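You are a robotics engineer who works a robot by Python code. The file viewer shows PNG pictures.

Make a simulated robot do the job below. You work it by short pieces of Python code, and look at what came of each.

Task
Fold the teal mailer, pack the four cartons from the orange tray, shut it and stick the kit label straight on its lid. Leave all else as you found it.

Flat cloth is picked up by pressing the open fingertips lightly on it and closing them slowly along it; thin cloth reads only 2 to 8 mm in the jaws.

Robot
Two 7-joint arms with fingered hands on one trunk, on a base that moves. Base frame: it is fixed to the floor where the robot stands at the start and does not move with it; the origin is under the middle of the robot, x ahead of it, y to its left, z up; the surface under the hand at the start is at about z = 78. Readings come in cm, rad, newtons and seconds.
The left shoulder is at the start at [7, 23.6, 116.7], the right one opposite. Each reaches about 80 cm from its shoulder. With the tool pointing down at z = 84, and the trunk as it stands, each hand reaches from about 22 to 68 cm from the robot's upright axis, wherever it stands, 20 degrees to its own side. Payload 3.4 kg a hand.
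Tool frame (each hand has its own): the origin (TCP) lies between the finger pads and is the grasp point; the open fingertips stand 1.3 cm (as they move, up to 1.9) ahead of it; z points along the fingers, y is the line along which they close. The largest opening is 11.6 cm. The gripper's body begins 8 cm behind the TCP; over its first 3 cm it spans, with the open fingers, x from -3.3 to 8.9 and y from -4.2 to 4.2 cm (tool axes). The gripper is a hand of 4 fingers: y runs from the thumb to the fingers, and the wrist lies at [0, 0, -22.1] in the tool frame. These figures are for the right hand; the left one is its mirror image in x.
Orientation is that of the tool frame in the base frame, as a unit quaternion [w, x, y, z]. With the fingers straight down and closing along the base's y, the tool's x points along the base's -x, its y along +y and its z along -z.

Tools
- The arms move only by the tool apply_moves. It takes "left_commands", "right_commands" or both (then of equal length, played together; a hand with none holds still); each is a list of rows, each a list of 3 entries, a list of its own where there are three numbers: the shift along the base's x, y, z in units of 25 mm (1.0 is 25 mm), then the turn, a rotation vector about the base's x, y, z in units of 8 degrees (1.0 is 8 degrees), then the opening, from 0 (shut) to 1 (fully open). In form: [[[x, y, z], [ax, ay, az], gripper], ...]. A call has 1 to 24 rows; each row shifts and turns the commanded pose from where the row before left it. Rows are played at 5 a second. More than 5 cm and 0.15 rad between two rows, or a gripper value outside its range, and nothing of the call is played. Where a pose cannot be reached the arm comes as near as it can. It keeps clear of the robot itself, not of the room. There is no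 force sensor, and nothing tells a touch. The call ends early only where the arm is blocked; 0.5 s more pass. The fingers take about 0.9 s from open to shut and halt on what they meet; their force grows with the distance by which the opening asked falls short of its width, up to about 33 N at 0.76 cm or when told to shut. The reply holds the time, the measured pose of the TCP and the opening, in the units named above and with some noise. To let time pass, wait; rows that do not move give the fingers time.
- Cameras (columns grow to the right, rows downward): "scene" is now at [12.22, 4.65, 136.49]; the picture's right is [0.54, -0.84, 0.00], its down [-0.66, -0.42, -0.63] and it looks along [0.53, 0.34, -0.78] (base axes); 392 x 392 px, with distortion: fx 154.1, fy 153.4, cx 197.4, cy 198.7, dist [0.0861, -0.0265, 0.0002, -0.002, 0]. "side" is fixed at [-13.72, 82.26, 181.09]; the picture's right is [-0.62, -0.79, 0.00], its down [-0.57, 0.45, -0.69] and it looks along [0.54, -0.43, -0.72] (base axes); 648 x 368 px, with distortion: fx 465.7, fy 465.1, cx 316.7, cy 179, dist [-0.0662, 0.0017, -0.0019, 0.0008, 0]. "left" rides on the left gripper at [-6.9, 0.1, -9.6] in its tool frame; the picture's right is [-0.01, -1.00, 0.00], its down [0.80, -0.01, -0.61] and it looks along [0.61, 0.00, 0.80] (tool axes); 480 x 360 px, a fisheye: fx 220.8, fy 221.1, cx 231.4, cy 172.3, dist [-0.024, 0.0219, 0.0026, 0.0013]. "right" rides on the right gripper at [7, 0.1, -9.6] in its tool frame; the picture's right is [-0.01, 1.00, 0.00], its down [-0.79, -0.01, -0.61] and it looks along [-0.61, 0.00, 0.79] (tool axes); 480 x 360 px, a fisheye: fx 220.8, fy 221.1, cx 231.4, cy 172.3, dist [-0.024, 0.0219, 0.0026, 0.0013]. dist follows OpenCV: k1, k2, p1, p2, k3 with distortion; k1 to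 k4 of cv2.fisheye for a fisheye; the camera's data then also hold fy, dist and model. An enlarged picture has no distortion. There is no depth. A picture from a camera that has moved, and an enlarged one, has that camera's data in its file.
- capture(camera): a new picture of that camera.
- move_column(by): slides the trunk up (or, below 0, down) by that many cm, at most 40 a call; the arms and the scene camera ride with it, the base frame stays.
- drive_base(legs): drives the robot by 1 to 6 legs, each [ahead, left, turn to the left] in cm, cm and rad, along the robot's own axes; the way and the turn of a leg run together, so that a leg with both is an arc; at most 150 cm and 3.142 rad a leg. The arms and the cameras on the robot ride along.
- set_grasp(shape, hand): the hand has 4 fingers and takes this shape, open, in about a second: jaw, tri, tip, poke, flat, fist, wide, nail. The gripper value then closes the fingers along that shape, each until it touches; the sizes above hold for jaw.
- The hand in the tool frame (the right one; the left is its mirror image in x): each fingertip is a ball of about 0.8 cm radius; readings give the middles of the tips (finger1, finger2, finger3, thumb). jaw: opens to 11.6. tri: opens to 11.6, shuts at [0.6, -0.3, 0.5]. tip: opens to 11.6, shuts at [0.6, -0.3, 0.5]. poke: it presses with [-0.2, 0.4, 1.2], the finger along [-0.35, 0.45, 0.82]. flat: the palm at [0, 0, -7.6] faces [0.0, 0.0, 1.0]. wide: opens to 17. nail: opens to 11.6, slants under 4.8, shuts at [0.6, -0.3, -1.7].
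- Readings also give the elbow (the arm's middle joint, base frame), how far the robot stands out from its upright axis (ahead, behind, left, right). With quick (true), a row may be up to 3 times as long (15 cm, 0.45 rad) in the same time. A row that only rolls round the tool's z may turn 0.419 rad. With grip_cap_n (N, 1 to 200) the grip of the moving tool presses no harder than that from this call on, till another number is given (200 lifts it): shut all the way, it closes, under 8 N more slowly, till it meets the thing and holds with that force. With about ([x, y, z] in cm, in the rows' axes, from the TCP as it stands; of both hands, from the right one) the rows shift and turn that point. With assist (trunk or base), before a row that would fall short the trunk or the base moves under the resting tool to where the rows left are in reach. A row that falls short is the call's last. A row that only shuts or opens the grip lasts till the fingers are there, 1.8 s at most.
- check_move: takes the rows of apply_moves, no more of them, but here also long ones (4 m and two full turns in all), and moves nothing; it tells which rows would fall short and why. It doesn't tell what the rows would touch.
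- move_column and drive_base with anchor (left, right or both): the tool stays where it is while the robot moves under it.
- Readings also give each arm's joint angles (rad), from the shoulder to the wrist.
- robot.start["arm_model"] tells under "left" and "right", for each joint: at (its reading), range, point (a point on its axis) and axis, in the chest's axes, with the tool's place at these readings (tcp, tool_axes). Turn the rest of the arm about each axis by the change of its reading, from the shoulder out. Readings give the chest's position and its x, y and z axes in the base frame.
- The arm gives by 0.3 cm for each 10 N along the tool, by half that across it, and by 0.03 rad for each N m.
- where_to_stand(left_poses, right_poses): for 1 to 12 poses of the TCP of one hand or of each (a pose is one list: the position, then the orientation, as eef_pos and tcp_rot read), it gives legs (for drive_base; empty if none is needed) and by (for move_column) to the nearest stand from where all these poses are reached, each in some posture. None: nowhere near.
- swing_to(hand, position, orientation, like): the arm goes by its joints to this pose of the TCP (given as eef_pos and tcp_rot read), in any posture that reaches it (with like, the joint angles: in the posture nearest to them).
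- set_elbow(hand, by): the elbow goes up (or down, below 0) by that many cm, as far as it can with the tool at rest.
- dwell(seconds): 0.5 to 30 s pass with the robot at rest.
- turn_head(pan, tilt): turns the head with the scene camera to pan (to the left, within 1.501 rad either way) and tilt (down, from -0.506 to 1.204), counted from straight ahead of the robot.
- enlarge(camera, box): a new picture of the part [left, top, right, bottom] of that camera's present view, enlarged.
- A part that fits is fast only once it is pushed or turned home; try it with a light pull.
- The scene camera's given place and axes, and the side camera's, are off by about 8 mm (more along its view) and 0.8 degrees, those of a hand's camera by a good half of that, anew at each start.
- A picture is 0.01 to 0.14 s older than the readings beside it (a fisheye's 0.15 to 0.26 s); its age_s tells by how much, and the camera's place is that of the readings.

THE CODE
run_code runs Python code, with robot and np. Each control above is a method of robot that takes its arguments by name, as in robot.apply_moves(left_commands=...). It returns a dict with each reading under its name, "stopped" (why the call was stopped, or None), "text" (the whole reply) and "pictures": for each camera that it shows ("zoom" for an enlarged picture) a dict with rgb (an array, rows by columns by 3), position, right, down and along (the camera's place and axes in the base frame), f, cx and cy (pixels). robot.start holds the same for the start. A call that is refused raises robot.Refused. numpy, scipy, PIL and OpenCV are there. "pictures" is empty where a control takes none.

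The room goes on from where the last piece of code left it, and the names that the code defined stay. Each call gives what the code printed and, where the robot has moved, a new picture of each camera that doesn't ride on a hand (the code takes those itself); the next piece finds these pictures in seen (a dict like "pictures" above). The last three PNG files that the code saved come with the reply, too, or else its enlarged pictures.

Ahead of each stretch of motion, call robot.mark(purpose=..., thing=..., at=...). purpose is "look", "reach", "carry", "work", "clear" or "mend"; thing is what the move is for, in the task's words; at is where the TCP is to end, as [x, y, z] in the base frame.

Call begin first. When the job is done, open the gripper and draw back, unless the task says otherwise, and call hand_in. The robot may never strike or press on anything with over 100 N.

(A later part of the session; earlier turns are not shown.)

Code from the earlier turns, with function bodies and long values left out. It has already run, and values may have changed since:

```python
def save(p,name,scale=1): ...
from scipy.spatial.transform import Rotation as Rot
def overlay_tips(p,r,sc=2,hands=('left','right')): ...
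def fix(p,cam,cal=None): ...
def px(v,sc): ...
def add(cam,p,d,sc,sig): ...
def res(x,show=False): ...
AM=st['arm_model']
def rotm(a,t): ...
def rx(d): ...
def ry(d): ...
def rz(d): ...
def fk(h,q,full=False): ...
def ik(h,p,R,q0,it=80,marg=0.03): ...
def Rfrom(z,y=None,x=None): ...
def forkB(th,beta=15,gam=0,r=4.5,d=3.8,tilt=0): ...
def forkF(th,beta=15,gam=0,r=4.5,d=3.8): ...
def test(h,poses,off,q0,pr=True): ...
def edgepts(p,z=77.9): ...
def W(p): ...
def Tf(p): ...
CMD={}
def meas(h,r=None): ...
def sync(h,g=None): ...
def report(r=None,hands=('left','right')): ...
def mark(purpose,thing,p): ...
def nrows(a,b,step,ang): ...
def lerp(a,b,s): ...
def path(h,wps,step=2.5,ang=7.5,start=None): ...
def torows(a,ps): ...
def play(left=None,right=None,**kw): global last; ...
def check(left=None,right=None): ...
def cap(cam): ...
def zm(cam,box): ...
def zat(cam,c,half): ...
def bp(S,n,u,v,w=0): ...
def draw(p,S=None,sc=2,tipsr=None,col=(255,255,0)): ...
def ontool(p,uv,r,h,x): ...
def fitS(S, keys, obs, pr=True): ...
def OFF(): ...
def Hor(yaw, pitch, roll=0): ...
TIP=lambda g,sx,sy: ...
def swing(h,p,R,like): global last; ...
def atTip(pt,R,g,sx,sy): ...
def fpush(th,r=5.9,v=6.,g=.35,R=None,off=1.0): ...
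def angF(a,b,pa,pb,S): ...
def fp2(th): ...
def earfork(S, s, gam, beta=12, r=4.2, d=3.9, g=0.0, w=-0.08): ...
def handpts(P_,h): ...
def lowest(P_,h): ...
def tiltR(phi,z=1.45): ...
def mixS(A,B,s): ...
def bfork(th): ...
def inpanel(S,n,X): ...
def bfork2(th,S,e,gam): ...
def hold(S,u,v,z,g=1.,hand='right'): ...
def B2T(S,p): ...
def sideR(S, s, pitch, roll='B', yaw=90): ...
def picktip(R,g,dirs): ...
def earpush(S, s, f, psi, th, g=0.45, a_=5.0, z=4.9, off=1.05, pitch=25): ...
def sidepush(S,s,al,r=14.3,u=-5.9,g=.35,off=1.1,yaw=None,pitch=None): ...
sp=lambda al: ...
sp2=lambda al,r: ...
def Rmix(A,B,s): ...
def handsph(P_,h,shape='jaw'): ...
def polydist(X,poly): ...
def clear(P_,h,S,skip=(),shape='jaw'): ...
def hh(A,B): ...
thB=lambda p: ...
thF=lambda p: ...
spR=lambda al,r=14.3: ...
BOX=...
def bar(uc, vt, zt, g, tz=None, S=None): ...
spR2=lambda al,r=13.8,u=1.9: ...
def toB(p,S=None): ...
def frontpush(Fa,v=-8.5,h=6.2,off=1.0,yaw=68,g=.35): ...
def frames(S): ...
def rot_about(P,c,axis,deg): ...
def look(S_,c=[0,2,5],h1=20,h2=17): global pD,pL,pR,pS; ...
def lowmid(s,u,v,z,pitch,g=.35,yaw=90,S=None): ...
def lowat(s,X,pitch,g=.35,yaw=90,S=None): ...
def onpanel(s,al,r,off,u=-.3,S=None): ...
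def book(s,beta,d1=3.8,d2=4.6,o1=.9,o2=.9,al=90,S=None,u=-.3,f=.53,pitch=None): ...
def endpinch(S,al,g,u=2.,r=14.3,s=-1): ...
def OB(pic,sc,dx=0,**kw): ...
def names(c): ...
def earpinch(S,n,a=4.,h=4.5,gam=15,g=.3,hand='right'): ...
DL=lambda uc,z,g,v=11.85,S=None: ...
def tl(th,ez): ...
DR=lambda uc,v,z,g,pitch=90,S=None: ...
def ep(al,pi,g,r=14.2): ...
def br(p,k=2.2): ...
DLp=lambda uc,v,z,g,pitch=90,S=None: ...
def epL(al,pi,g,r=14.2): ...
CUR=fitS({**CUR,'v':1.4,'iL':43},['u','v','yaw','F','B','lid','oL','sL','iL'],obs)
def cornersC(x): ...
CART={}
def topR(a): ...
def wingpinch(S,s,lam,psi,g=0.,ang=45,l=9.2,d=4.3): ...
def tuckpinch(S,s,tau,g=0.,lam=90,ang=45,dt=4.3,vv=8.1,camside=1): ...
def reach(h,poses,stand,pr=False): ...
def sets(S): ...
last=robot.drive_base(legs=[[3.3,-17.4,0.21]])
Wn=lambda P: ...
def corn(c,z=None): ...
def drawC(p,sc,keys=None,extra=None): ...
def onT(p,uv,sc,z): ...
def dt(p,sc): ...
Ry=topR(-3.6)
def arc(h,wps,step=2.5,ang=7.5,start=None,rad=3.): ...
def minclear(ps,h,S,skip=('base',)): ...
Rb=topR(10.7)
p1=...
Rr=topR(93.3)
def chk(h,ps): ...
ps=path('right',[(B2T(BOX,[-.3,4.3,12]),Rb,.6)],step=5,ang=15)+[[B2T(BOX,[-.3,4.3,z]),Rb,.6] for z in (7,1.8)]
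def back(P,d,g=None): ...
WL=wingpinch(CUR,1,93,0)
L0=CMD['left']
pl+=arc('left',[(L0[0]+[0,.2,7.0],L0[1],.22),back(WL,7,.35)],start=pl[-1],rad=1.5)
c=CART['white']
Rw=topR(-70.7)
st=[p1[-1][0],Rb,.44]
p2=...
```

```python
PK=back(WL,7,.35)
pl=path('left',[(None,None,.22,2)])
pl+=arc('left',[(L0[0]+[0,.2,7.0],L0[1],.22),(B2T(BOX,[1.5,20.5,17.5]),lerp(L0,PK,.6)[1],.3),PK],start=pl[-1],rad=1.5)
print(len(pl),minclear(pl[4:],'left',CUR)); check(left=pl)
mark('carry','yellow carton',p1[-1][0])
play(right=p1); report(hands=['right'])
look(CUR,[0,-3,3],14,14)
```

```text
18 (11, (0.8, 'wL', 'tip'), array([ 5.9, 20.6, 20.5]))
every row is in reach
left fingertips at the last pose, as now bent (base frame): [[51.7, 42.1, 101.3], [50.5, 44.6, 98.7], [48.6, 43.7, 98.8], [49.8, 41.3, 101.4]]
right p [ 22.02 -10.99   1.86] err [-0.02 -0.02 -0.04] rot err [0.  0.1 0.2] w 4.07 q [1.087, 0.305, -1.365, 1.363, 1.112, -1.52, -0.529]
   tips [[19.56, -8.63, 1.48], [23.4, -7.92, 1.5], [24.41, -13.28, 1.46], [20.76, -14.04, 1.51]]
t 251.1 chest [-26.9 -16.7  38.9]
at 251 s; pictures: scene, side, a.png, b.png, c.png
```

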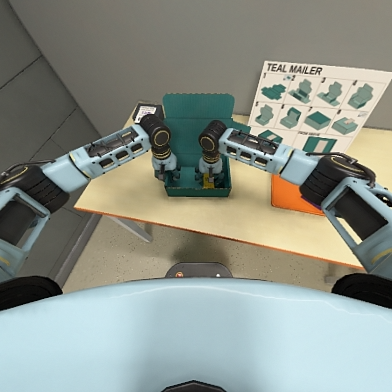

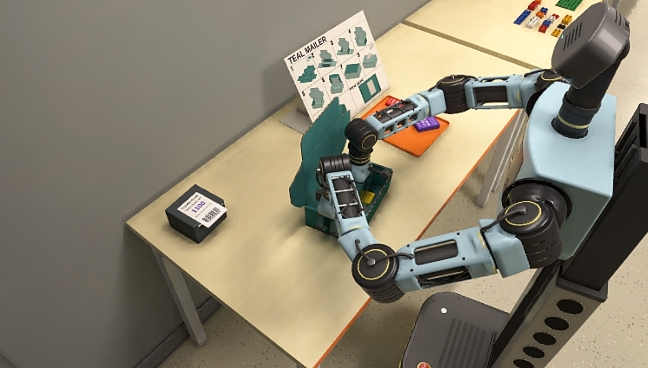

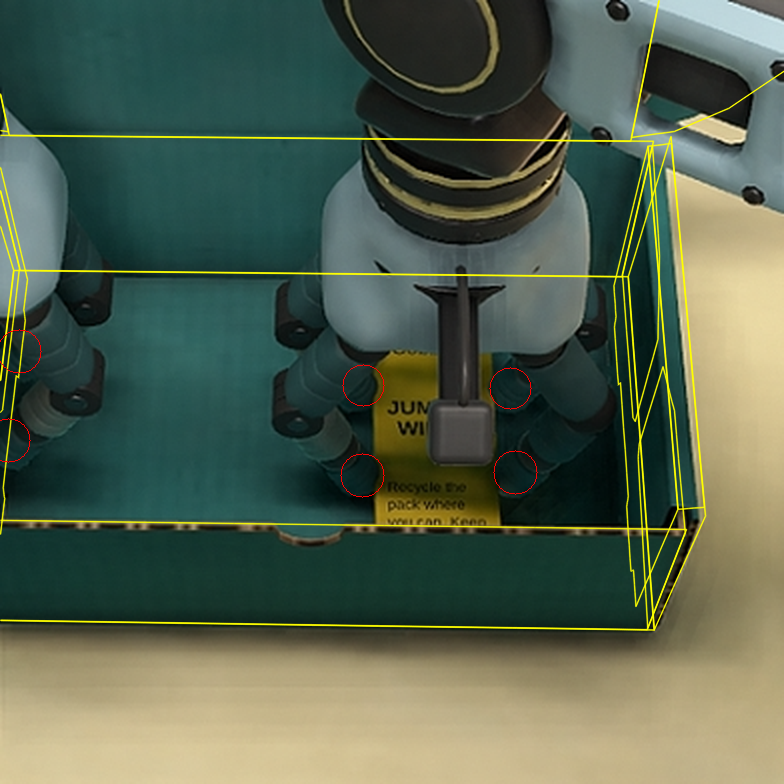

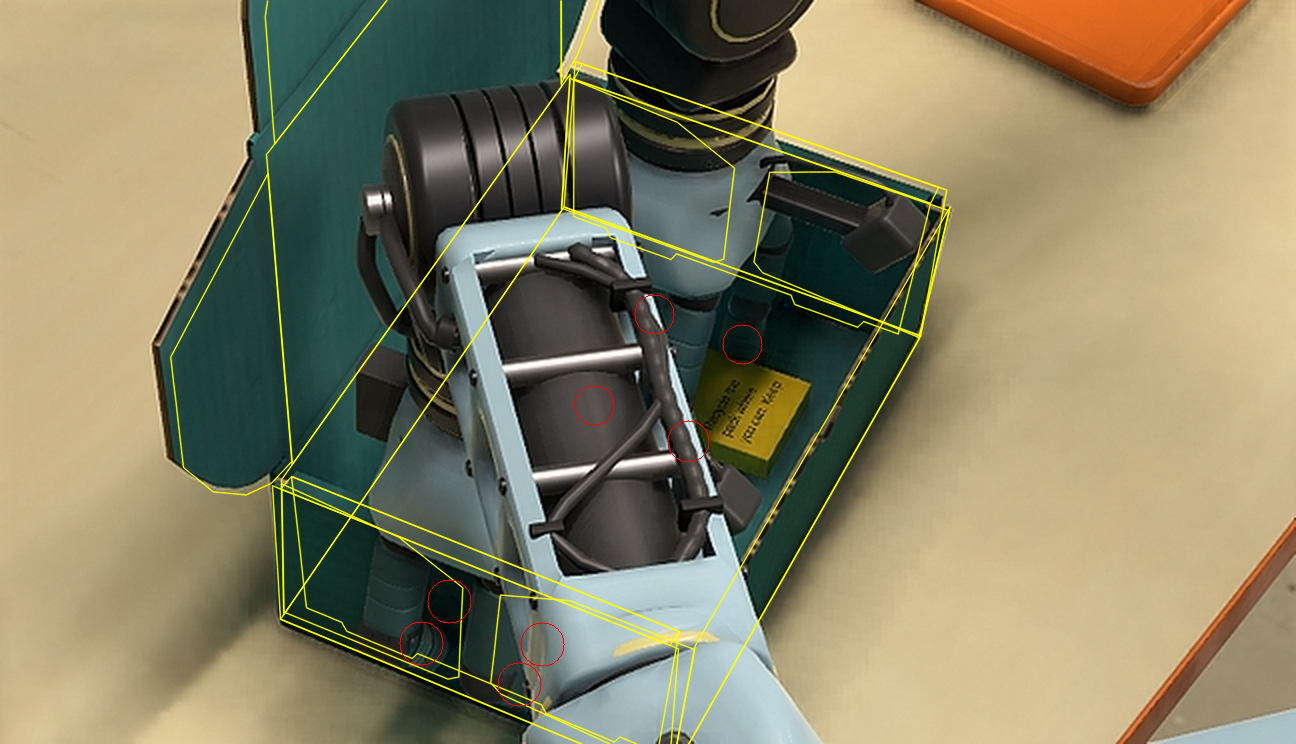

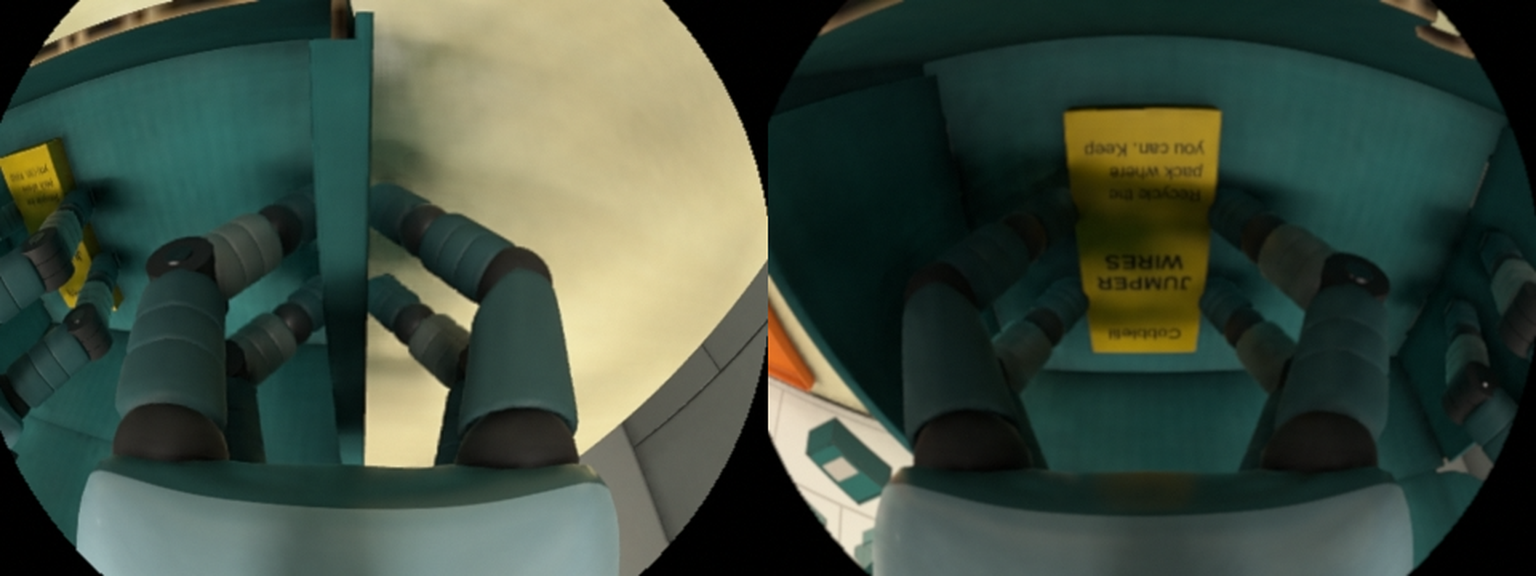

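```python
CUR['lid']=-5.5
WL=wingpinch(CUR,1,95.5,0); PK=back(WL,7.5,.35)
pl=path('left',[(None,None,.22,2)])
pl+=arc('left',[(L0[0]+[0,.2,7.0],L0[1],.22),(B2T(BOX,[1.5,21,17.5]),lerp(L0,PK,.6)[1],.3),PK],start=pl[-1],rad=1.5)
print(minclear(pl[4:],'left',CUR))
mark('clear','yellow carton',B2T(BOX,[-.3,-4.5,11.3]))
play(right=path('right',[(None,None,.44,1)]))
c=CART['white']
p2=arc('right',[(B2T(BOX,[-.3,-4.5,11.3]),Rb,.44),([23.5,-28,11.3],topR(-30),.55),([31.5,-45.5,9.5],topR(-66),.62),([c[0],c[1],7],Rw,.62)])
mark('reach','white carton',[c[0],c[1],1.85])
play(left=pl,right=p2); report()
pZ=zat('right',[c[0],c[1],1.4],11); pD=zat('side',[c[0],c[1],1.5],10); pS=zat('scene',B2T(BOX,[0,0,10]),22)
save(drawC(pZ,2),'a.png'); save(drawC(pD,2),'b.png'); save(draw(pS,CUR,2),'c.png')
```

```text
(11, (1.2, 'wL', 'tip'), array([ 5.2, 21. , 19.9]))
left p [26.75 15.9  22.78] err [0.03 0.03 0.13] rot err [ 0.1  0.2 -0.4] w 4.11 q [1.264, 0.52, -0.747, 0.766, 1.7, -1.782, 0.248]
   tips [[29.85, 14.81, 23.58], [29.11, 17.35, 20.78], [23.69, 16.32, 21.4], [24.42, 13.83, 24.12]]
right p [ 32.52 -47.65   6.89] err [-0.04 -0.1  -0.11] rot err [ 0.2 -0.2 -0. ] w 7.1 q [0.997, 1.037, -1.033, 1.304, 1.293, -1.518, 0.072]
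   tips [[35.97, -44.45, 6.53], [37.23, -48.07, 6.39], [29.11, -50.84, 6.34], [27.78, -47.32, 6.34]]
t 257.6 chest [-26.9 -16.7  38.9]
at 258 s; pictures: scene, side, a.png, b.png, c.png
```

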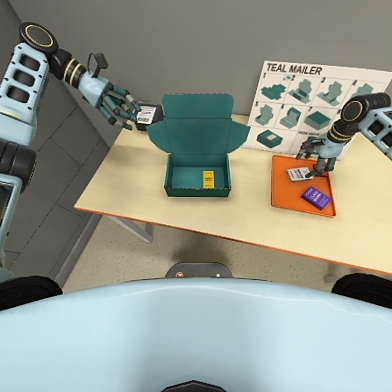

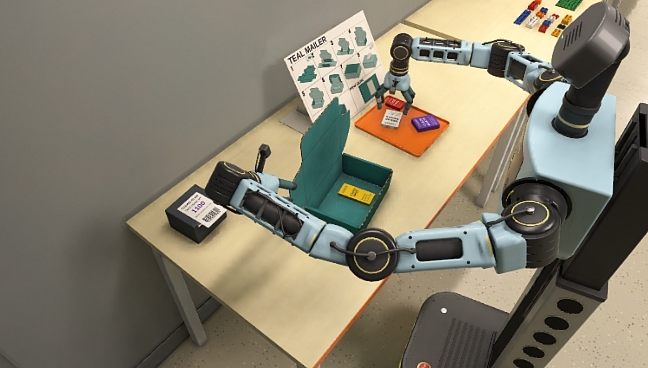

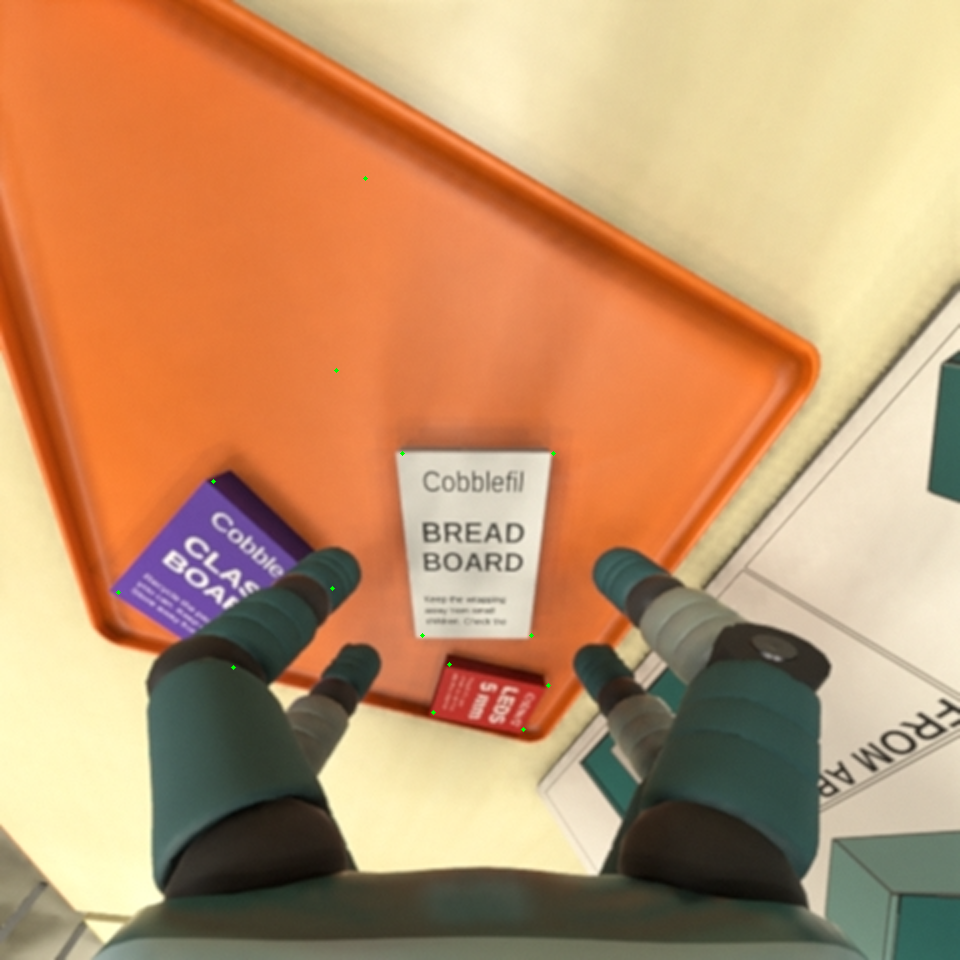

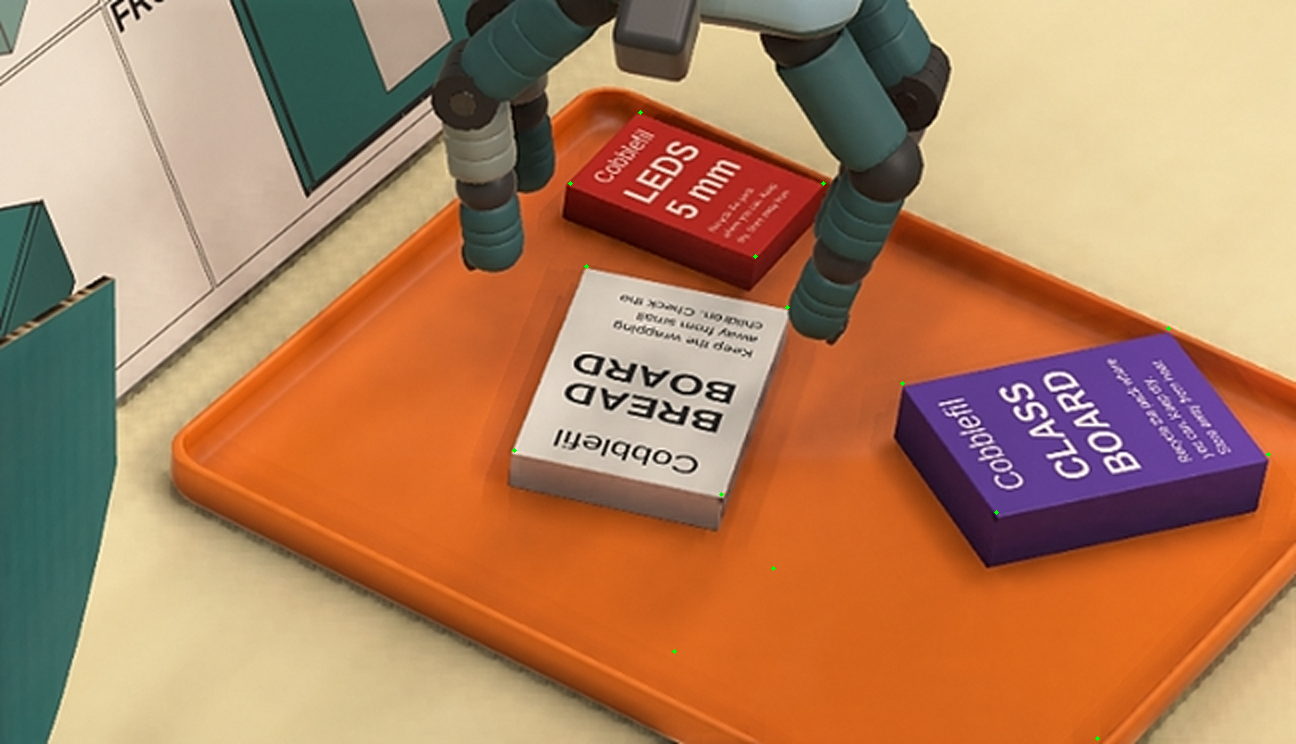

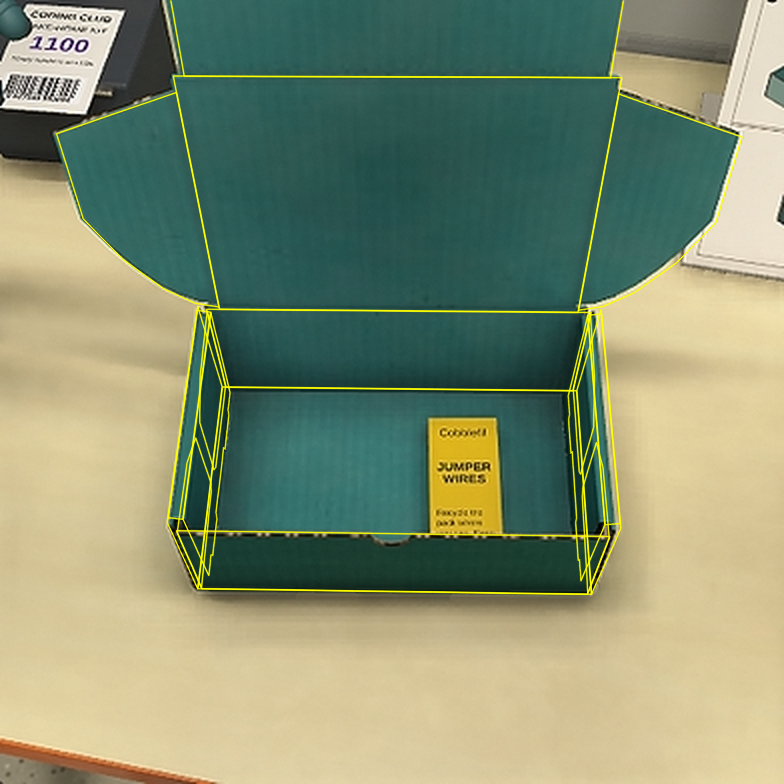

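```python
Rq=topR(-79.3)
def pick(k,R,g,z=1.85,d=(0,0)):
    c=CART[k]; P=np.array([c[0]+d[0],c[1]+d[1],z])
    mark('reach',k+' carton',P)
    play(right=path('right',[(P+[0,0,1.0],R,g),(P,R,g)])); report(hands=['right'])
    play(right=path('right',[(None,None,0,1)]),grip_cap_n=8); print('w',last['right_gripper_width'])
    return P
def carry(P,R,tgt,R2):
    T=B2T(BOX,tgt)
    ps=[[P+[0,0,.8],R,0],[P+[0,0,2.2],R,0]]
    return ps+arc('right',[(P+[-.5,1,7],R,0),([23,-29,12],lerp([P,R,0],[P,R2,0],.7)[1],0),(B2T(BOX,[tgt[0],tgt[1],12]),R2,0),(T+[0,0,1.3],R2,0)],start=ps[-1])+[[T+[0,0,.4],R2,0],[T,R2,0]]
P=np.array([CART['white'][0],CART['white'][1],1.85])
pc=carry(P,Rw,[-.1,4.4,1.9],Rq)
print(len(pc),minclear([[a,b,.5] for a,b,_ in pc],'right',CUR),min(hh(CMD['left'],P_) for P_ in pc)); check(right=pc)
```

```text
29 (28, (1.6, 'sL', 'cam'), array([-0.1,  4.4,  1.9])) (8.4, 'tip', 'cam')
every row is in reach
right fingertips at the last pose, as now bent (base frame): [[51.9, 28.3, 79.3], [53.5, 24.9, 79.2], [45.7, 21.3, 79.2], [44.0, 24.7, 79.2]]
at 258 s; pictures: scene, side
```

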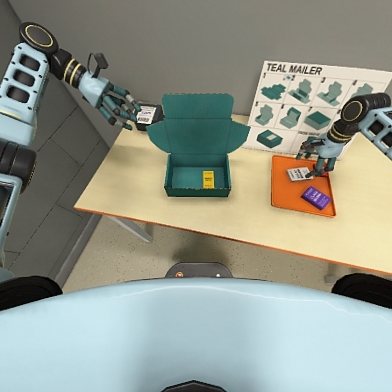

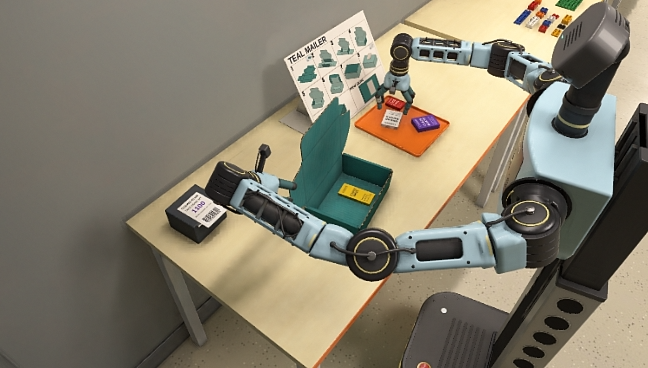

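```python
P=pick('white',Rw,.6)
mark('carry','white carton',pc[-1][0])
play(right=pc[:5]); w=last['right_gripper_width']; print(w)
if 5.0<w<6:
    play(right=pc[5:])
report(hands=['right'])
look(CUR,[0,0,3],14,14)
```

```text
right p [ 32.51 -47.51   1.77] err [-0.06  0.04 -0.08] rot err [ 0.1 -0.1 -0. ] w 6.92 q [0.923, 0.979, -1.051, 1.216, 1.262, -1.412, 0.042]
   tips [[35.95, -44.31, 1.4], [37.21, -47.94, 1.27], [29.09, -50.7, 1.23], [27.79, -47.09, 1.23]]
t 258.6 chest [-26.9 -16.7  38.9]
w 5.58
5.3
right p [20.7  -2.22  1.84] err [ 0.11 -0.03 -0.06] rot err [ 0.   0.  -0.2] w 5.28 q [1.075, -0.019, -1.311, 1.047, 1.011, -1.534, 1.042]
   tips [[23.8, 0.24, 1.35], [24.32, -3.43, 1.33], [17.58, -4.72, 1.36], [17.06, -0.94, 1.34]]
t 267.2 chest [-26.8 -16.6  39. ]
at 267 s; pictures: scene, side, a.png, b.png, c.png
```

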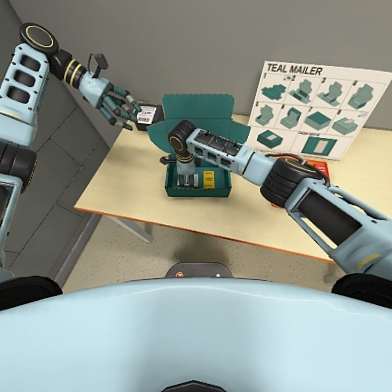

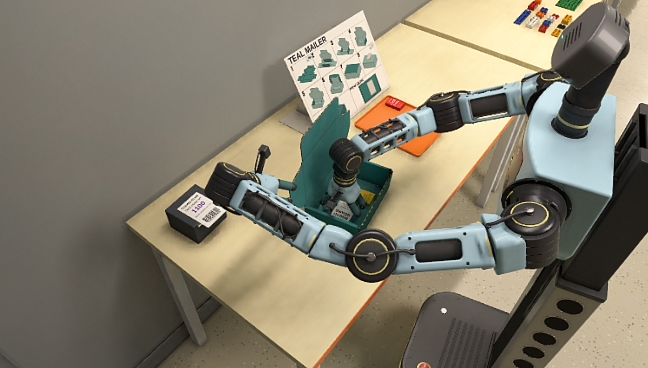

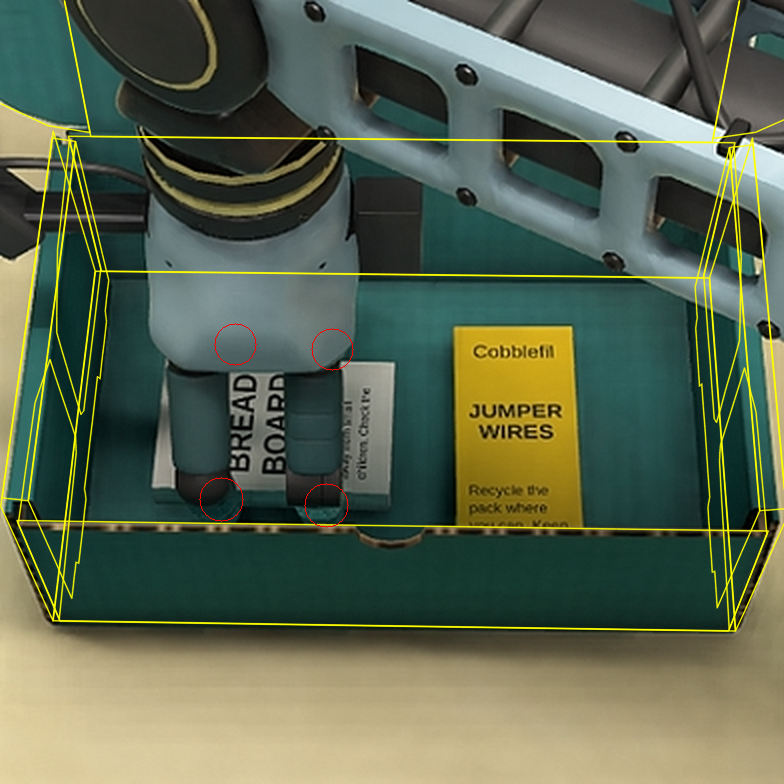

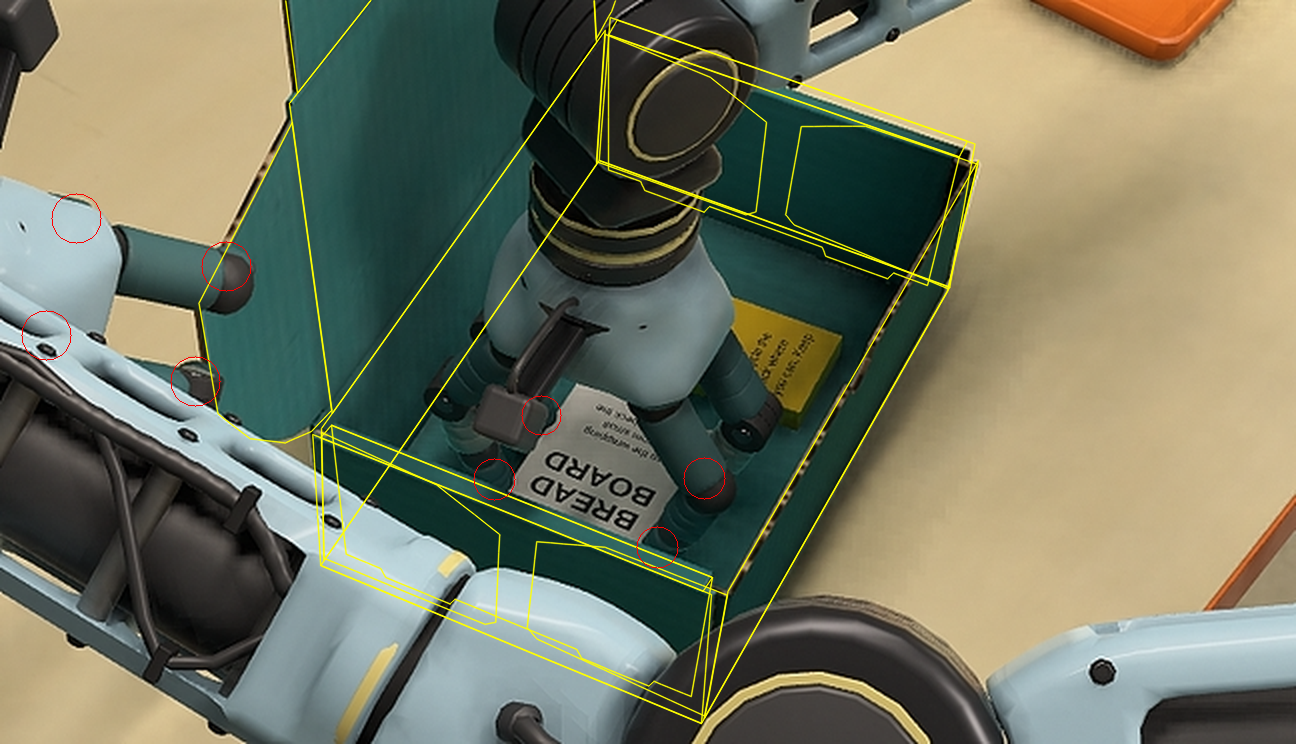

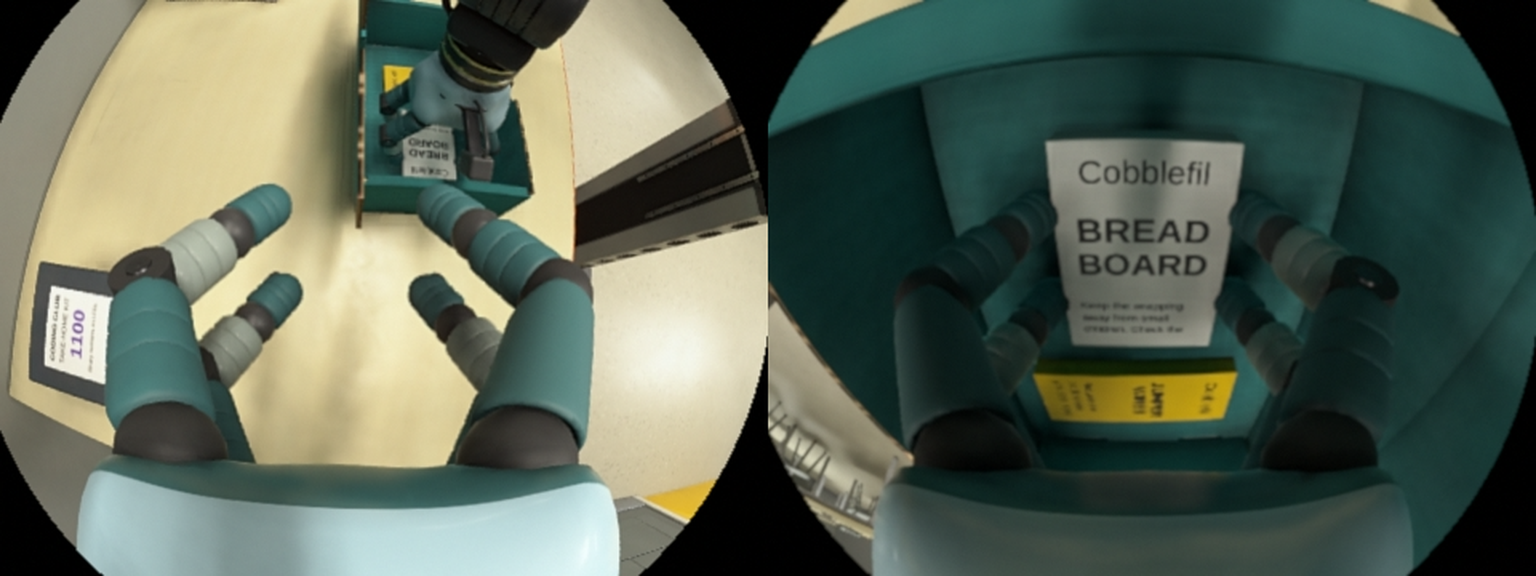

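```python
mark('clear','white carton',B2T(BOX,[-.1,4.4,11.3]))
play(right=path('right',[(None,None,.55,1)]))
c=CART['red']; Rr=topR(-86.7)
p2=arc('right',[(B2T(BOX,[-.1,4.4,11.3]),Rq,.55),([23,-28,11.3],Rq,.58),([35.2,-53.5,9.],Rr,.58),([c[0]-.1,c[1]+.1,6],Rr,.58)])
print(minclear(p2,'right',CUR))
mark('reach','red carton',[c[0],c[1],1.85])
play(right=p2); report(hands=['right'])
pZ=zat('right',[c[0],c[1],1.4],5); pD=zat('side',[c[0],c[1],1.5],7); pS=zat('scene',[c[0],c[1],1.5],8)
save(drawC(pZ,2),'a.png'); save(drawC(pD,2),'b.png'); save(drawC(pS,2),'c.png')
```

```text
(9, (1.7, 'sR', 'tip'), array([ -1.6, -11.1,  11.3]))
right p [ 36.13 -55.72   5.88] err [-0.   -0.06 -0.12] rot err [-0.1  0.2 -0.3] w 6.68 q [1.077, 0.913, -0.995, 0.826, 1.236, -1.496, -0.002]
   tips [[40.16, -53.68, 5.41], [40.44, -57.34, 5.38], [32.04, -57.83, 5.41], [32.0, -54.04, 5.39]]
t 275.5 chest [-26.9 -16.9  38.9]
at 275 s; pictures: scene, side, a.png, b.png, c.png
```

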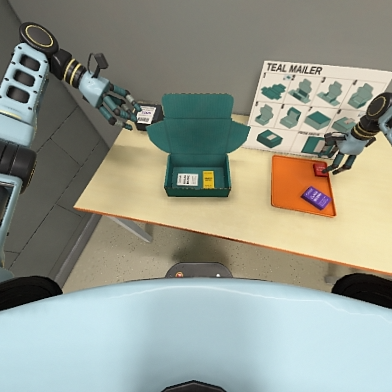

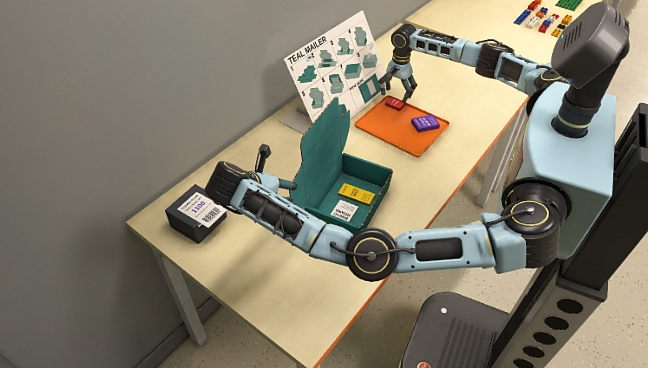

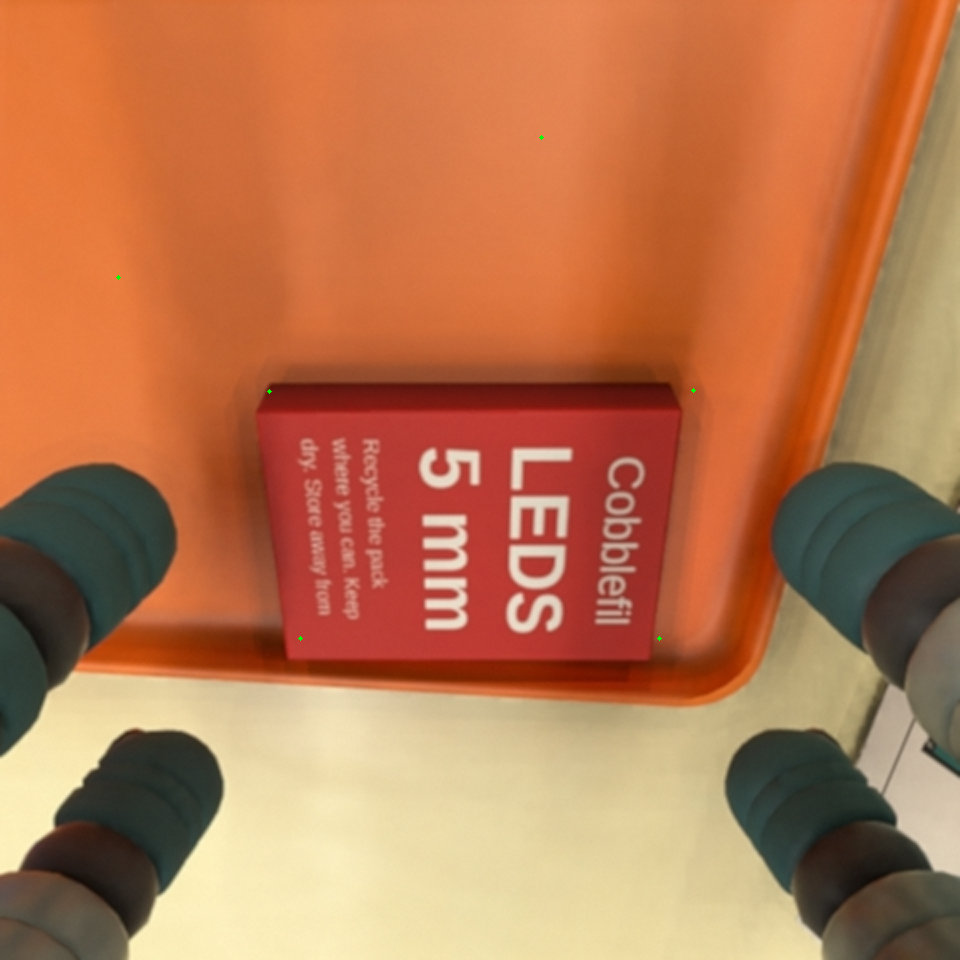

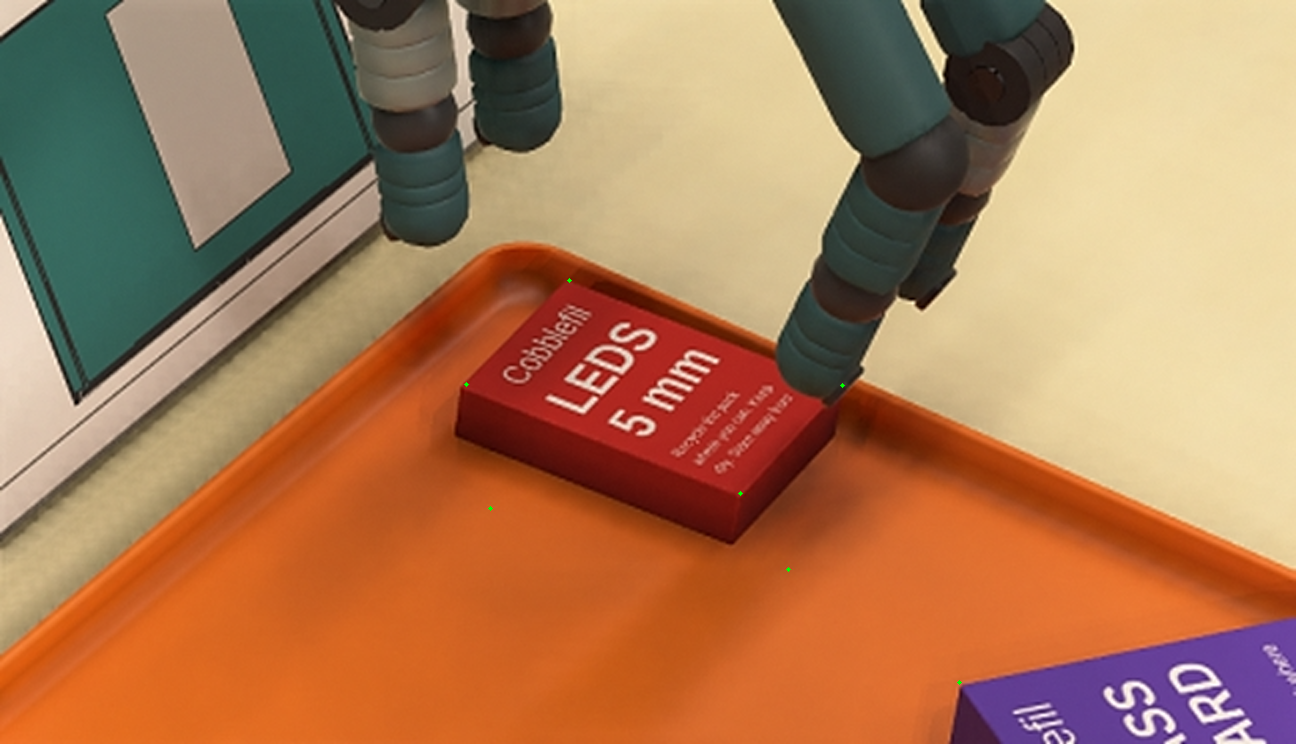

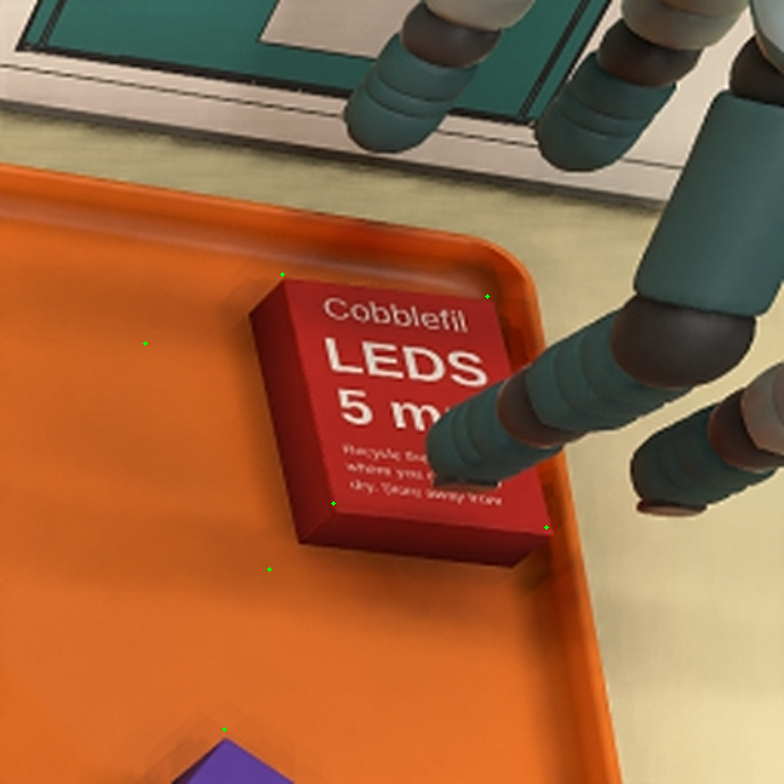

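```python
for q in ([257,412],[682,408],[650,660],[288,659]): print('top',onT(pZ,q,2,1.53).round(2))
for q in ([271,383],[670,384]): print('bot',onT(pZ,q,2,.25).round(2))
for q in ([150,668],[400,682],[660,697],[745,675],[768,610],[815,460],[880,230]): print('rim in',q,onT(pZ,q,2,1.05).round(2))
for q in ([150,676],[660,705],[778,610],[828,460]): print('rim out',q,onT(pZ,q,2,1.05).round(2))
print(Tf(pZ['position']))
```

```text
top [ 32.99 -54.2    1.53]
top [ 38.95 -53.81   1.53]
top [ 39.21 -58.06   1.53]
top [ 33.2  -58.39   1.53]
bot [ 32.98 -54.23   0.25]
bot [ 39.   -53.92   0.25]
rim in [150, 668] [ 30.71 -59.04   1.05]
rim in [400, 682] [ 35.05 -59.09   1.05]
rim in [660, 697] [ 39.64 -59.15   1.05]
rim in [745, 675] [ 41.02 -58.59   1.05]
rim in [768, 610] [ 41.11 -57.28   1.05]
rim in [815, 460] [ 41.19 -54.66   1.05]
rim in [880, 230] [ 41.2  -51.5    1.05]
rim out [150, 676] [ 30.68 -59.21   1.05]
rim out [660, 705] [ 39.67 -59.32   1.05]
rim out [778, 610] [ 41.28 -57.27   1.05]
rim out [828, 460] [ 41.39 -54.65   1.05]
[ 35.7083411  -48.86104787  15.43347292]
at 275 s; pictures: none, as the robot has not moved
```

```python
CART['red'][:2]=[35.9,-55.92]
c=CART['red']; P=np.array([c[0],c[1],1.92])
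pc=carry(P,Rr,[-.4,-4.5,1.92+1.22],Rq)
print(len(pc),minclear([[a,b,.52] for a,b,_ in pc],'right',CUR))
mark('reach','red carton',P)
play(right=path('right',[(P+[0,0,1.4],Rr,.58),(P,Rr,.58,2)])); report(hands=['right'])
er=meas('right')[0]-P
if abs(er[2])<.25:
    play(right=path('right',[(None,None,0,1)]),grip_cap_n=8); print('w',last['right_gripper_width'])
    mark('carry','red carton',pc[-1][0])
    play(right=pc[:4]); report(hands=['right'])
pZ=zat('right',CMD['right'][0],6); pD=zat('side',CMD['right'][0],8); pS=zat('scene',CMD['right'][0],8)
save(pZ,'a.png',2); save(pD,'b.png',2); save(pS,'c.png',2)
```

```text
28 (26, (2.0, 'F', 'pip'), array([-0.4, -4.5,  3.5]))
right p [ 35.84 -56.02   2.55] err [-0.06 -0.1   0.63] rot err [-0.9  1.1  0.3] w 6.62 q [1.054, 0.84, -1.002, 0.691, 1.213, -1.435, -0.066]
   tips [[39.85, -53.94, 1.99], [40.15, -57.6, 2.0], [31.86, -58.23, 2.28], [31.69, -54.38, 2.1]]
t 277.0 chest [-26.9 -16.6  39. ]
at 277 s; pictures: scene, side, a.png, b.png, c.png
```

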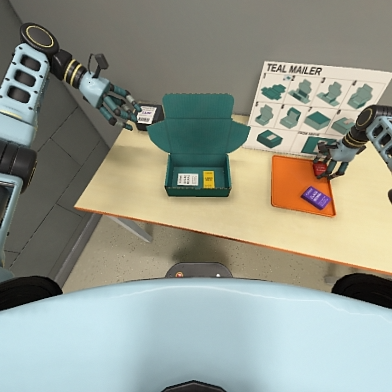

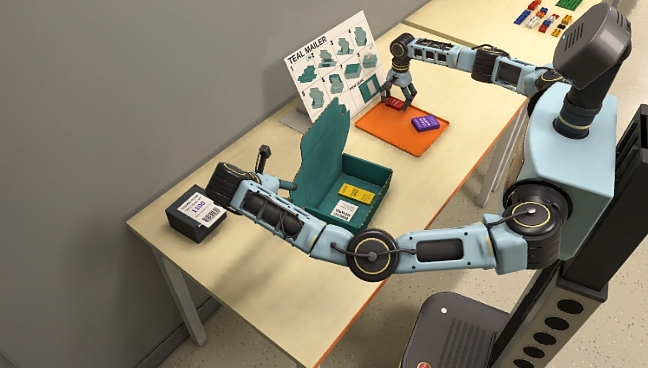

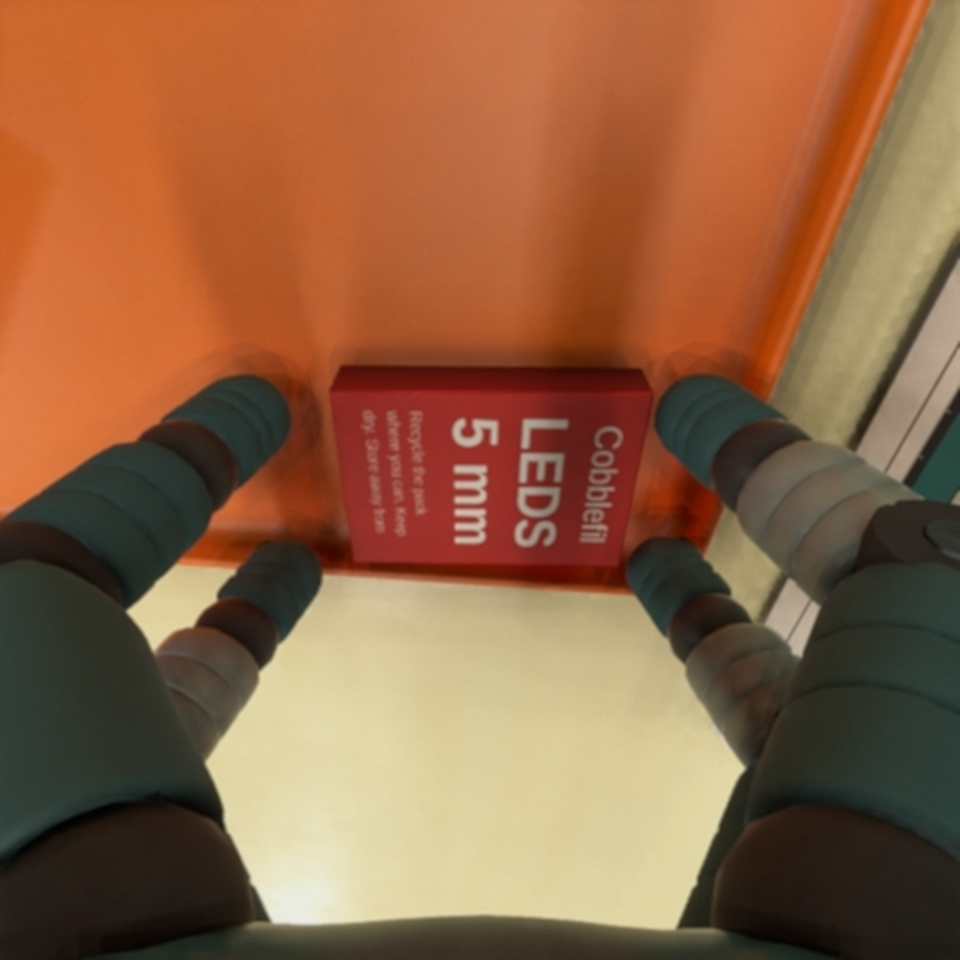

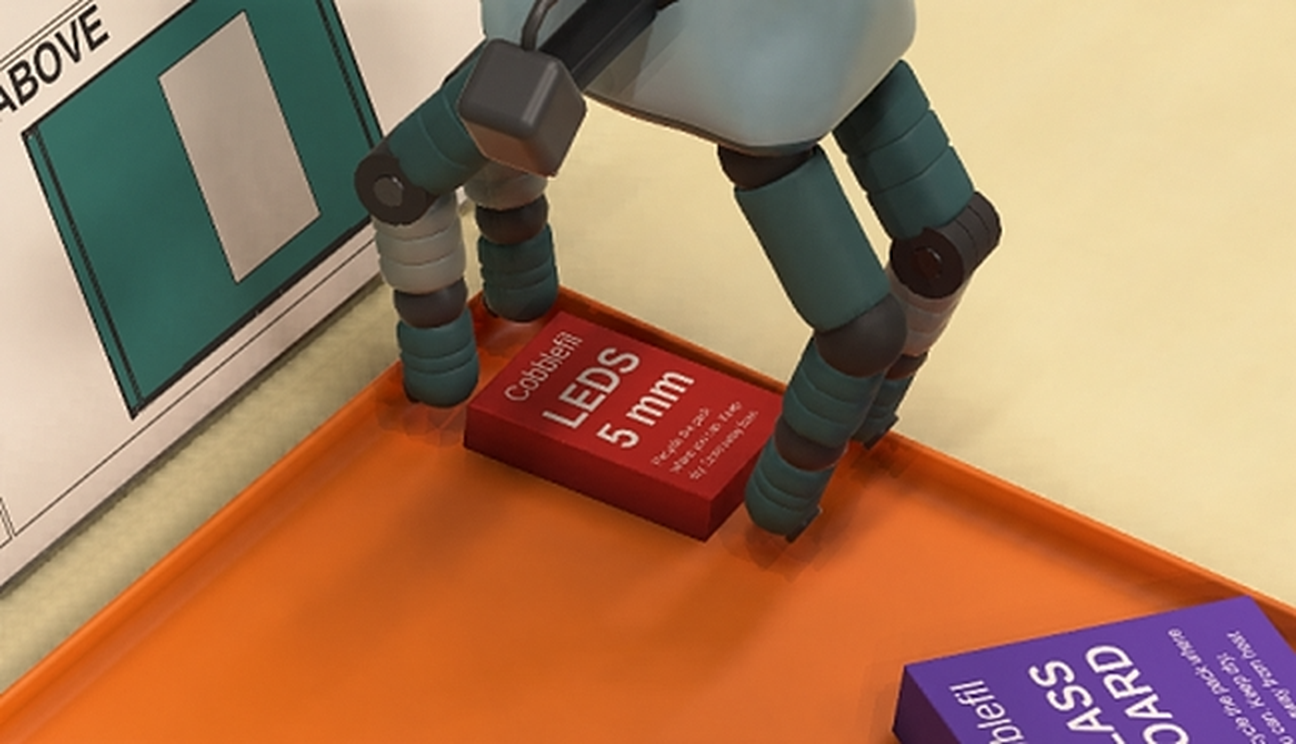

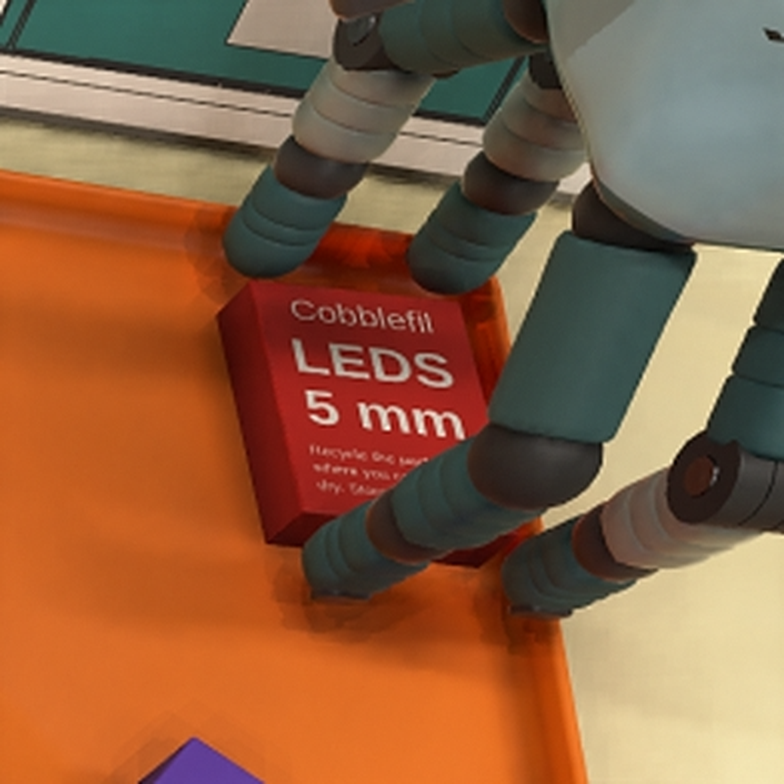

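```python
Rr=topR(-88.3); P=np.array([35.9,-55.58,1.92])
mark('mend','red carton',P)
play(right=path('right',[([35.9,-55.75,2.75],Rr,.58),([35.9,-55.55,2.6],Rr,.58),(P,Rr,.58,2)])); report(hands=['right'])
er=meas('right')[0]-P
pc=carry(P,Rr,[-.4,-4.3,1.92+1.22],Rq)
if abs(er[2])<.25:
    mark('reach','red carton',P)
    play(right=path('right',[(None,None,0,1)]),grip_cap_n=8); print('w',last['right_gripper_width'])
    mark('carry','red carton',pc[-1][0])
    play(right=pc[:3]); report(hands=['right'])
pZ=zat('right',CMD['right'][0],6); pD=zat('side',CMD['right'][0],8); pS=zat('scene',CMD['right'][0],8)
save(pZ,'a.png',2); save(pD,'b.png',2); save(pS,'c.png',2)
```

```text
right p [ 35.98 -55.51   1.73] err [ 0.08  0.07 -0.19] rot err [-0.3 -0.1  0.2] w 6.67 q [1.018, 0.862, -0.986, 0.749, 1.223, -1.408, -0.009]
   tips [[40.06, -53.55, 1.28], [40.16, -57.28, 1.24], [31.89, -57.46, 1.22], [31.89, -53.74, 1.22]]
t 278.3 chest [-26.7 -16.8  38.8]
w 5.1
right p [ 35.7  -55.07   6.54] err [ 0.07 -0.03 -0.1 ] rot err [-0.3 -0.1  0.2] w 4.81 q [1.065, 0.953, -1.005, 0.916, 1.255, -1.503, 0.073]
   tips [[38.75, -53.1, 6.12], [39.22, -56.78, 6.1], [32.06, -57.07, 6.02], [32.69, -53.34, 6.04]]
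t 280.7 chest [-26.9 -16.8  39.1]
at 281 s; pictures: scene, side, a.png, b.png, c.png
```

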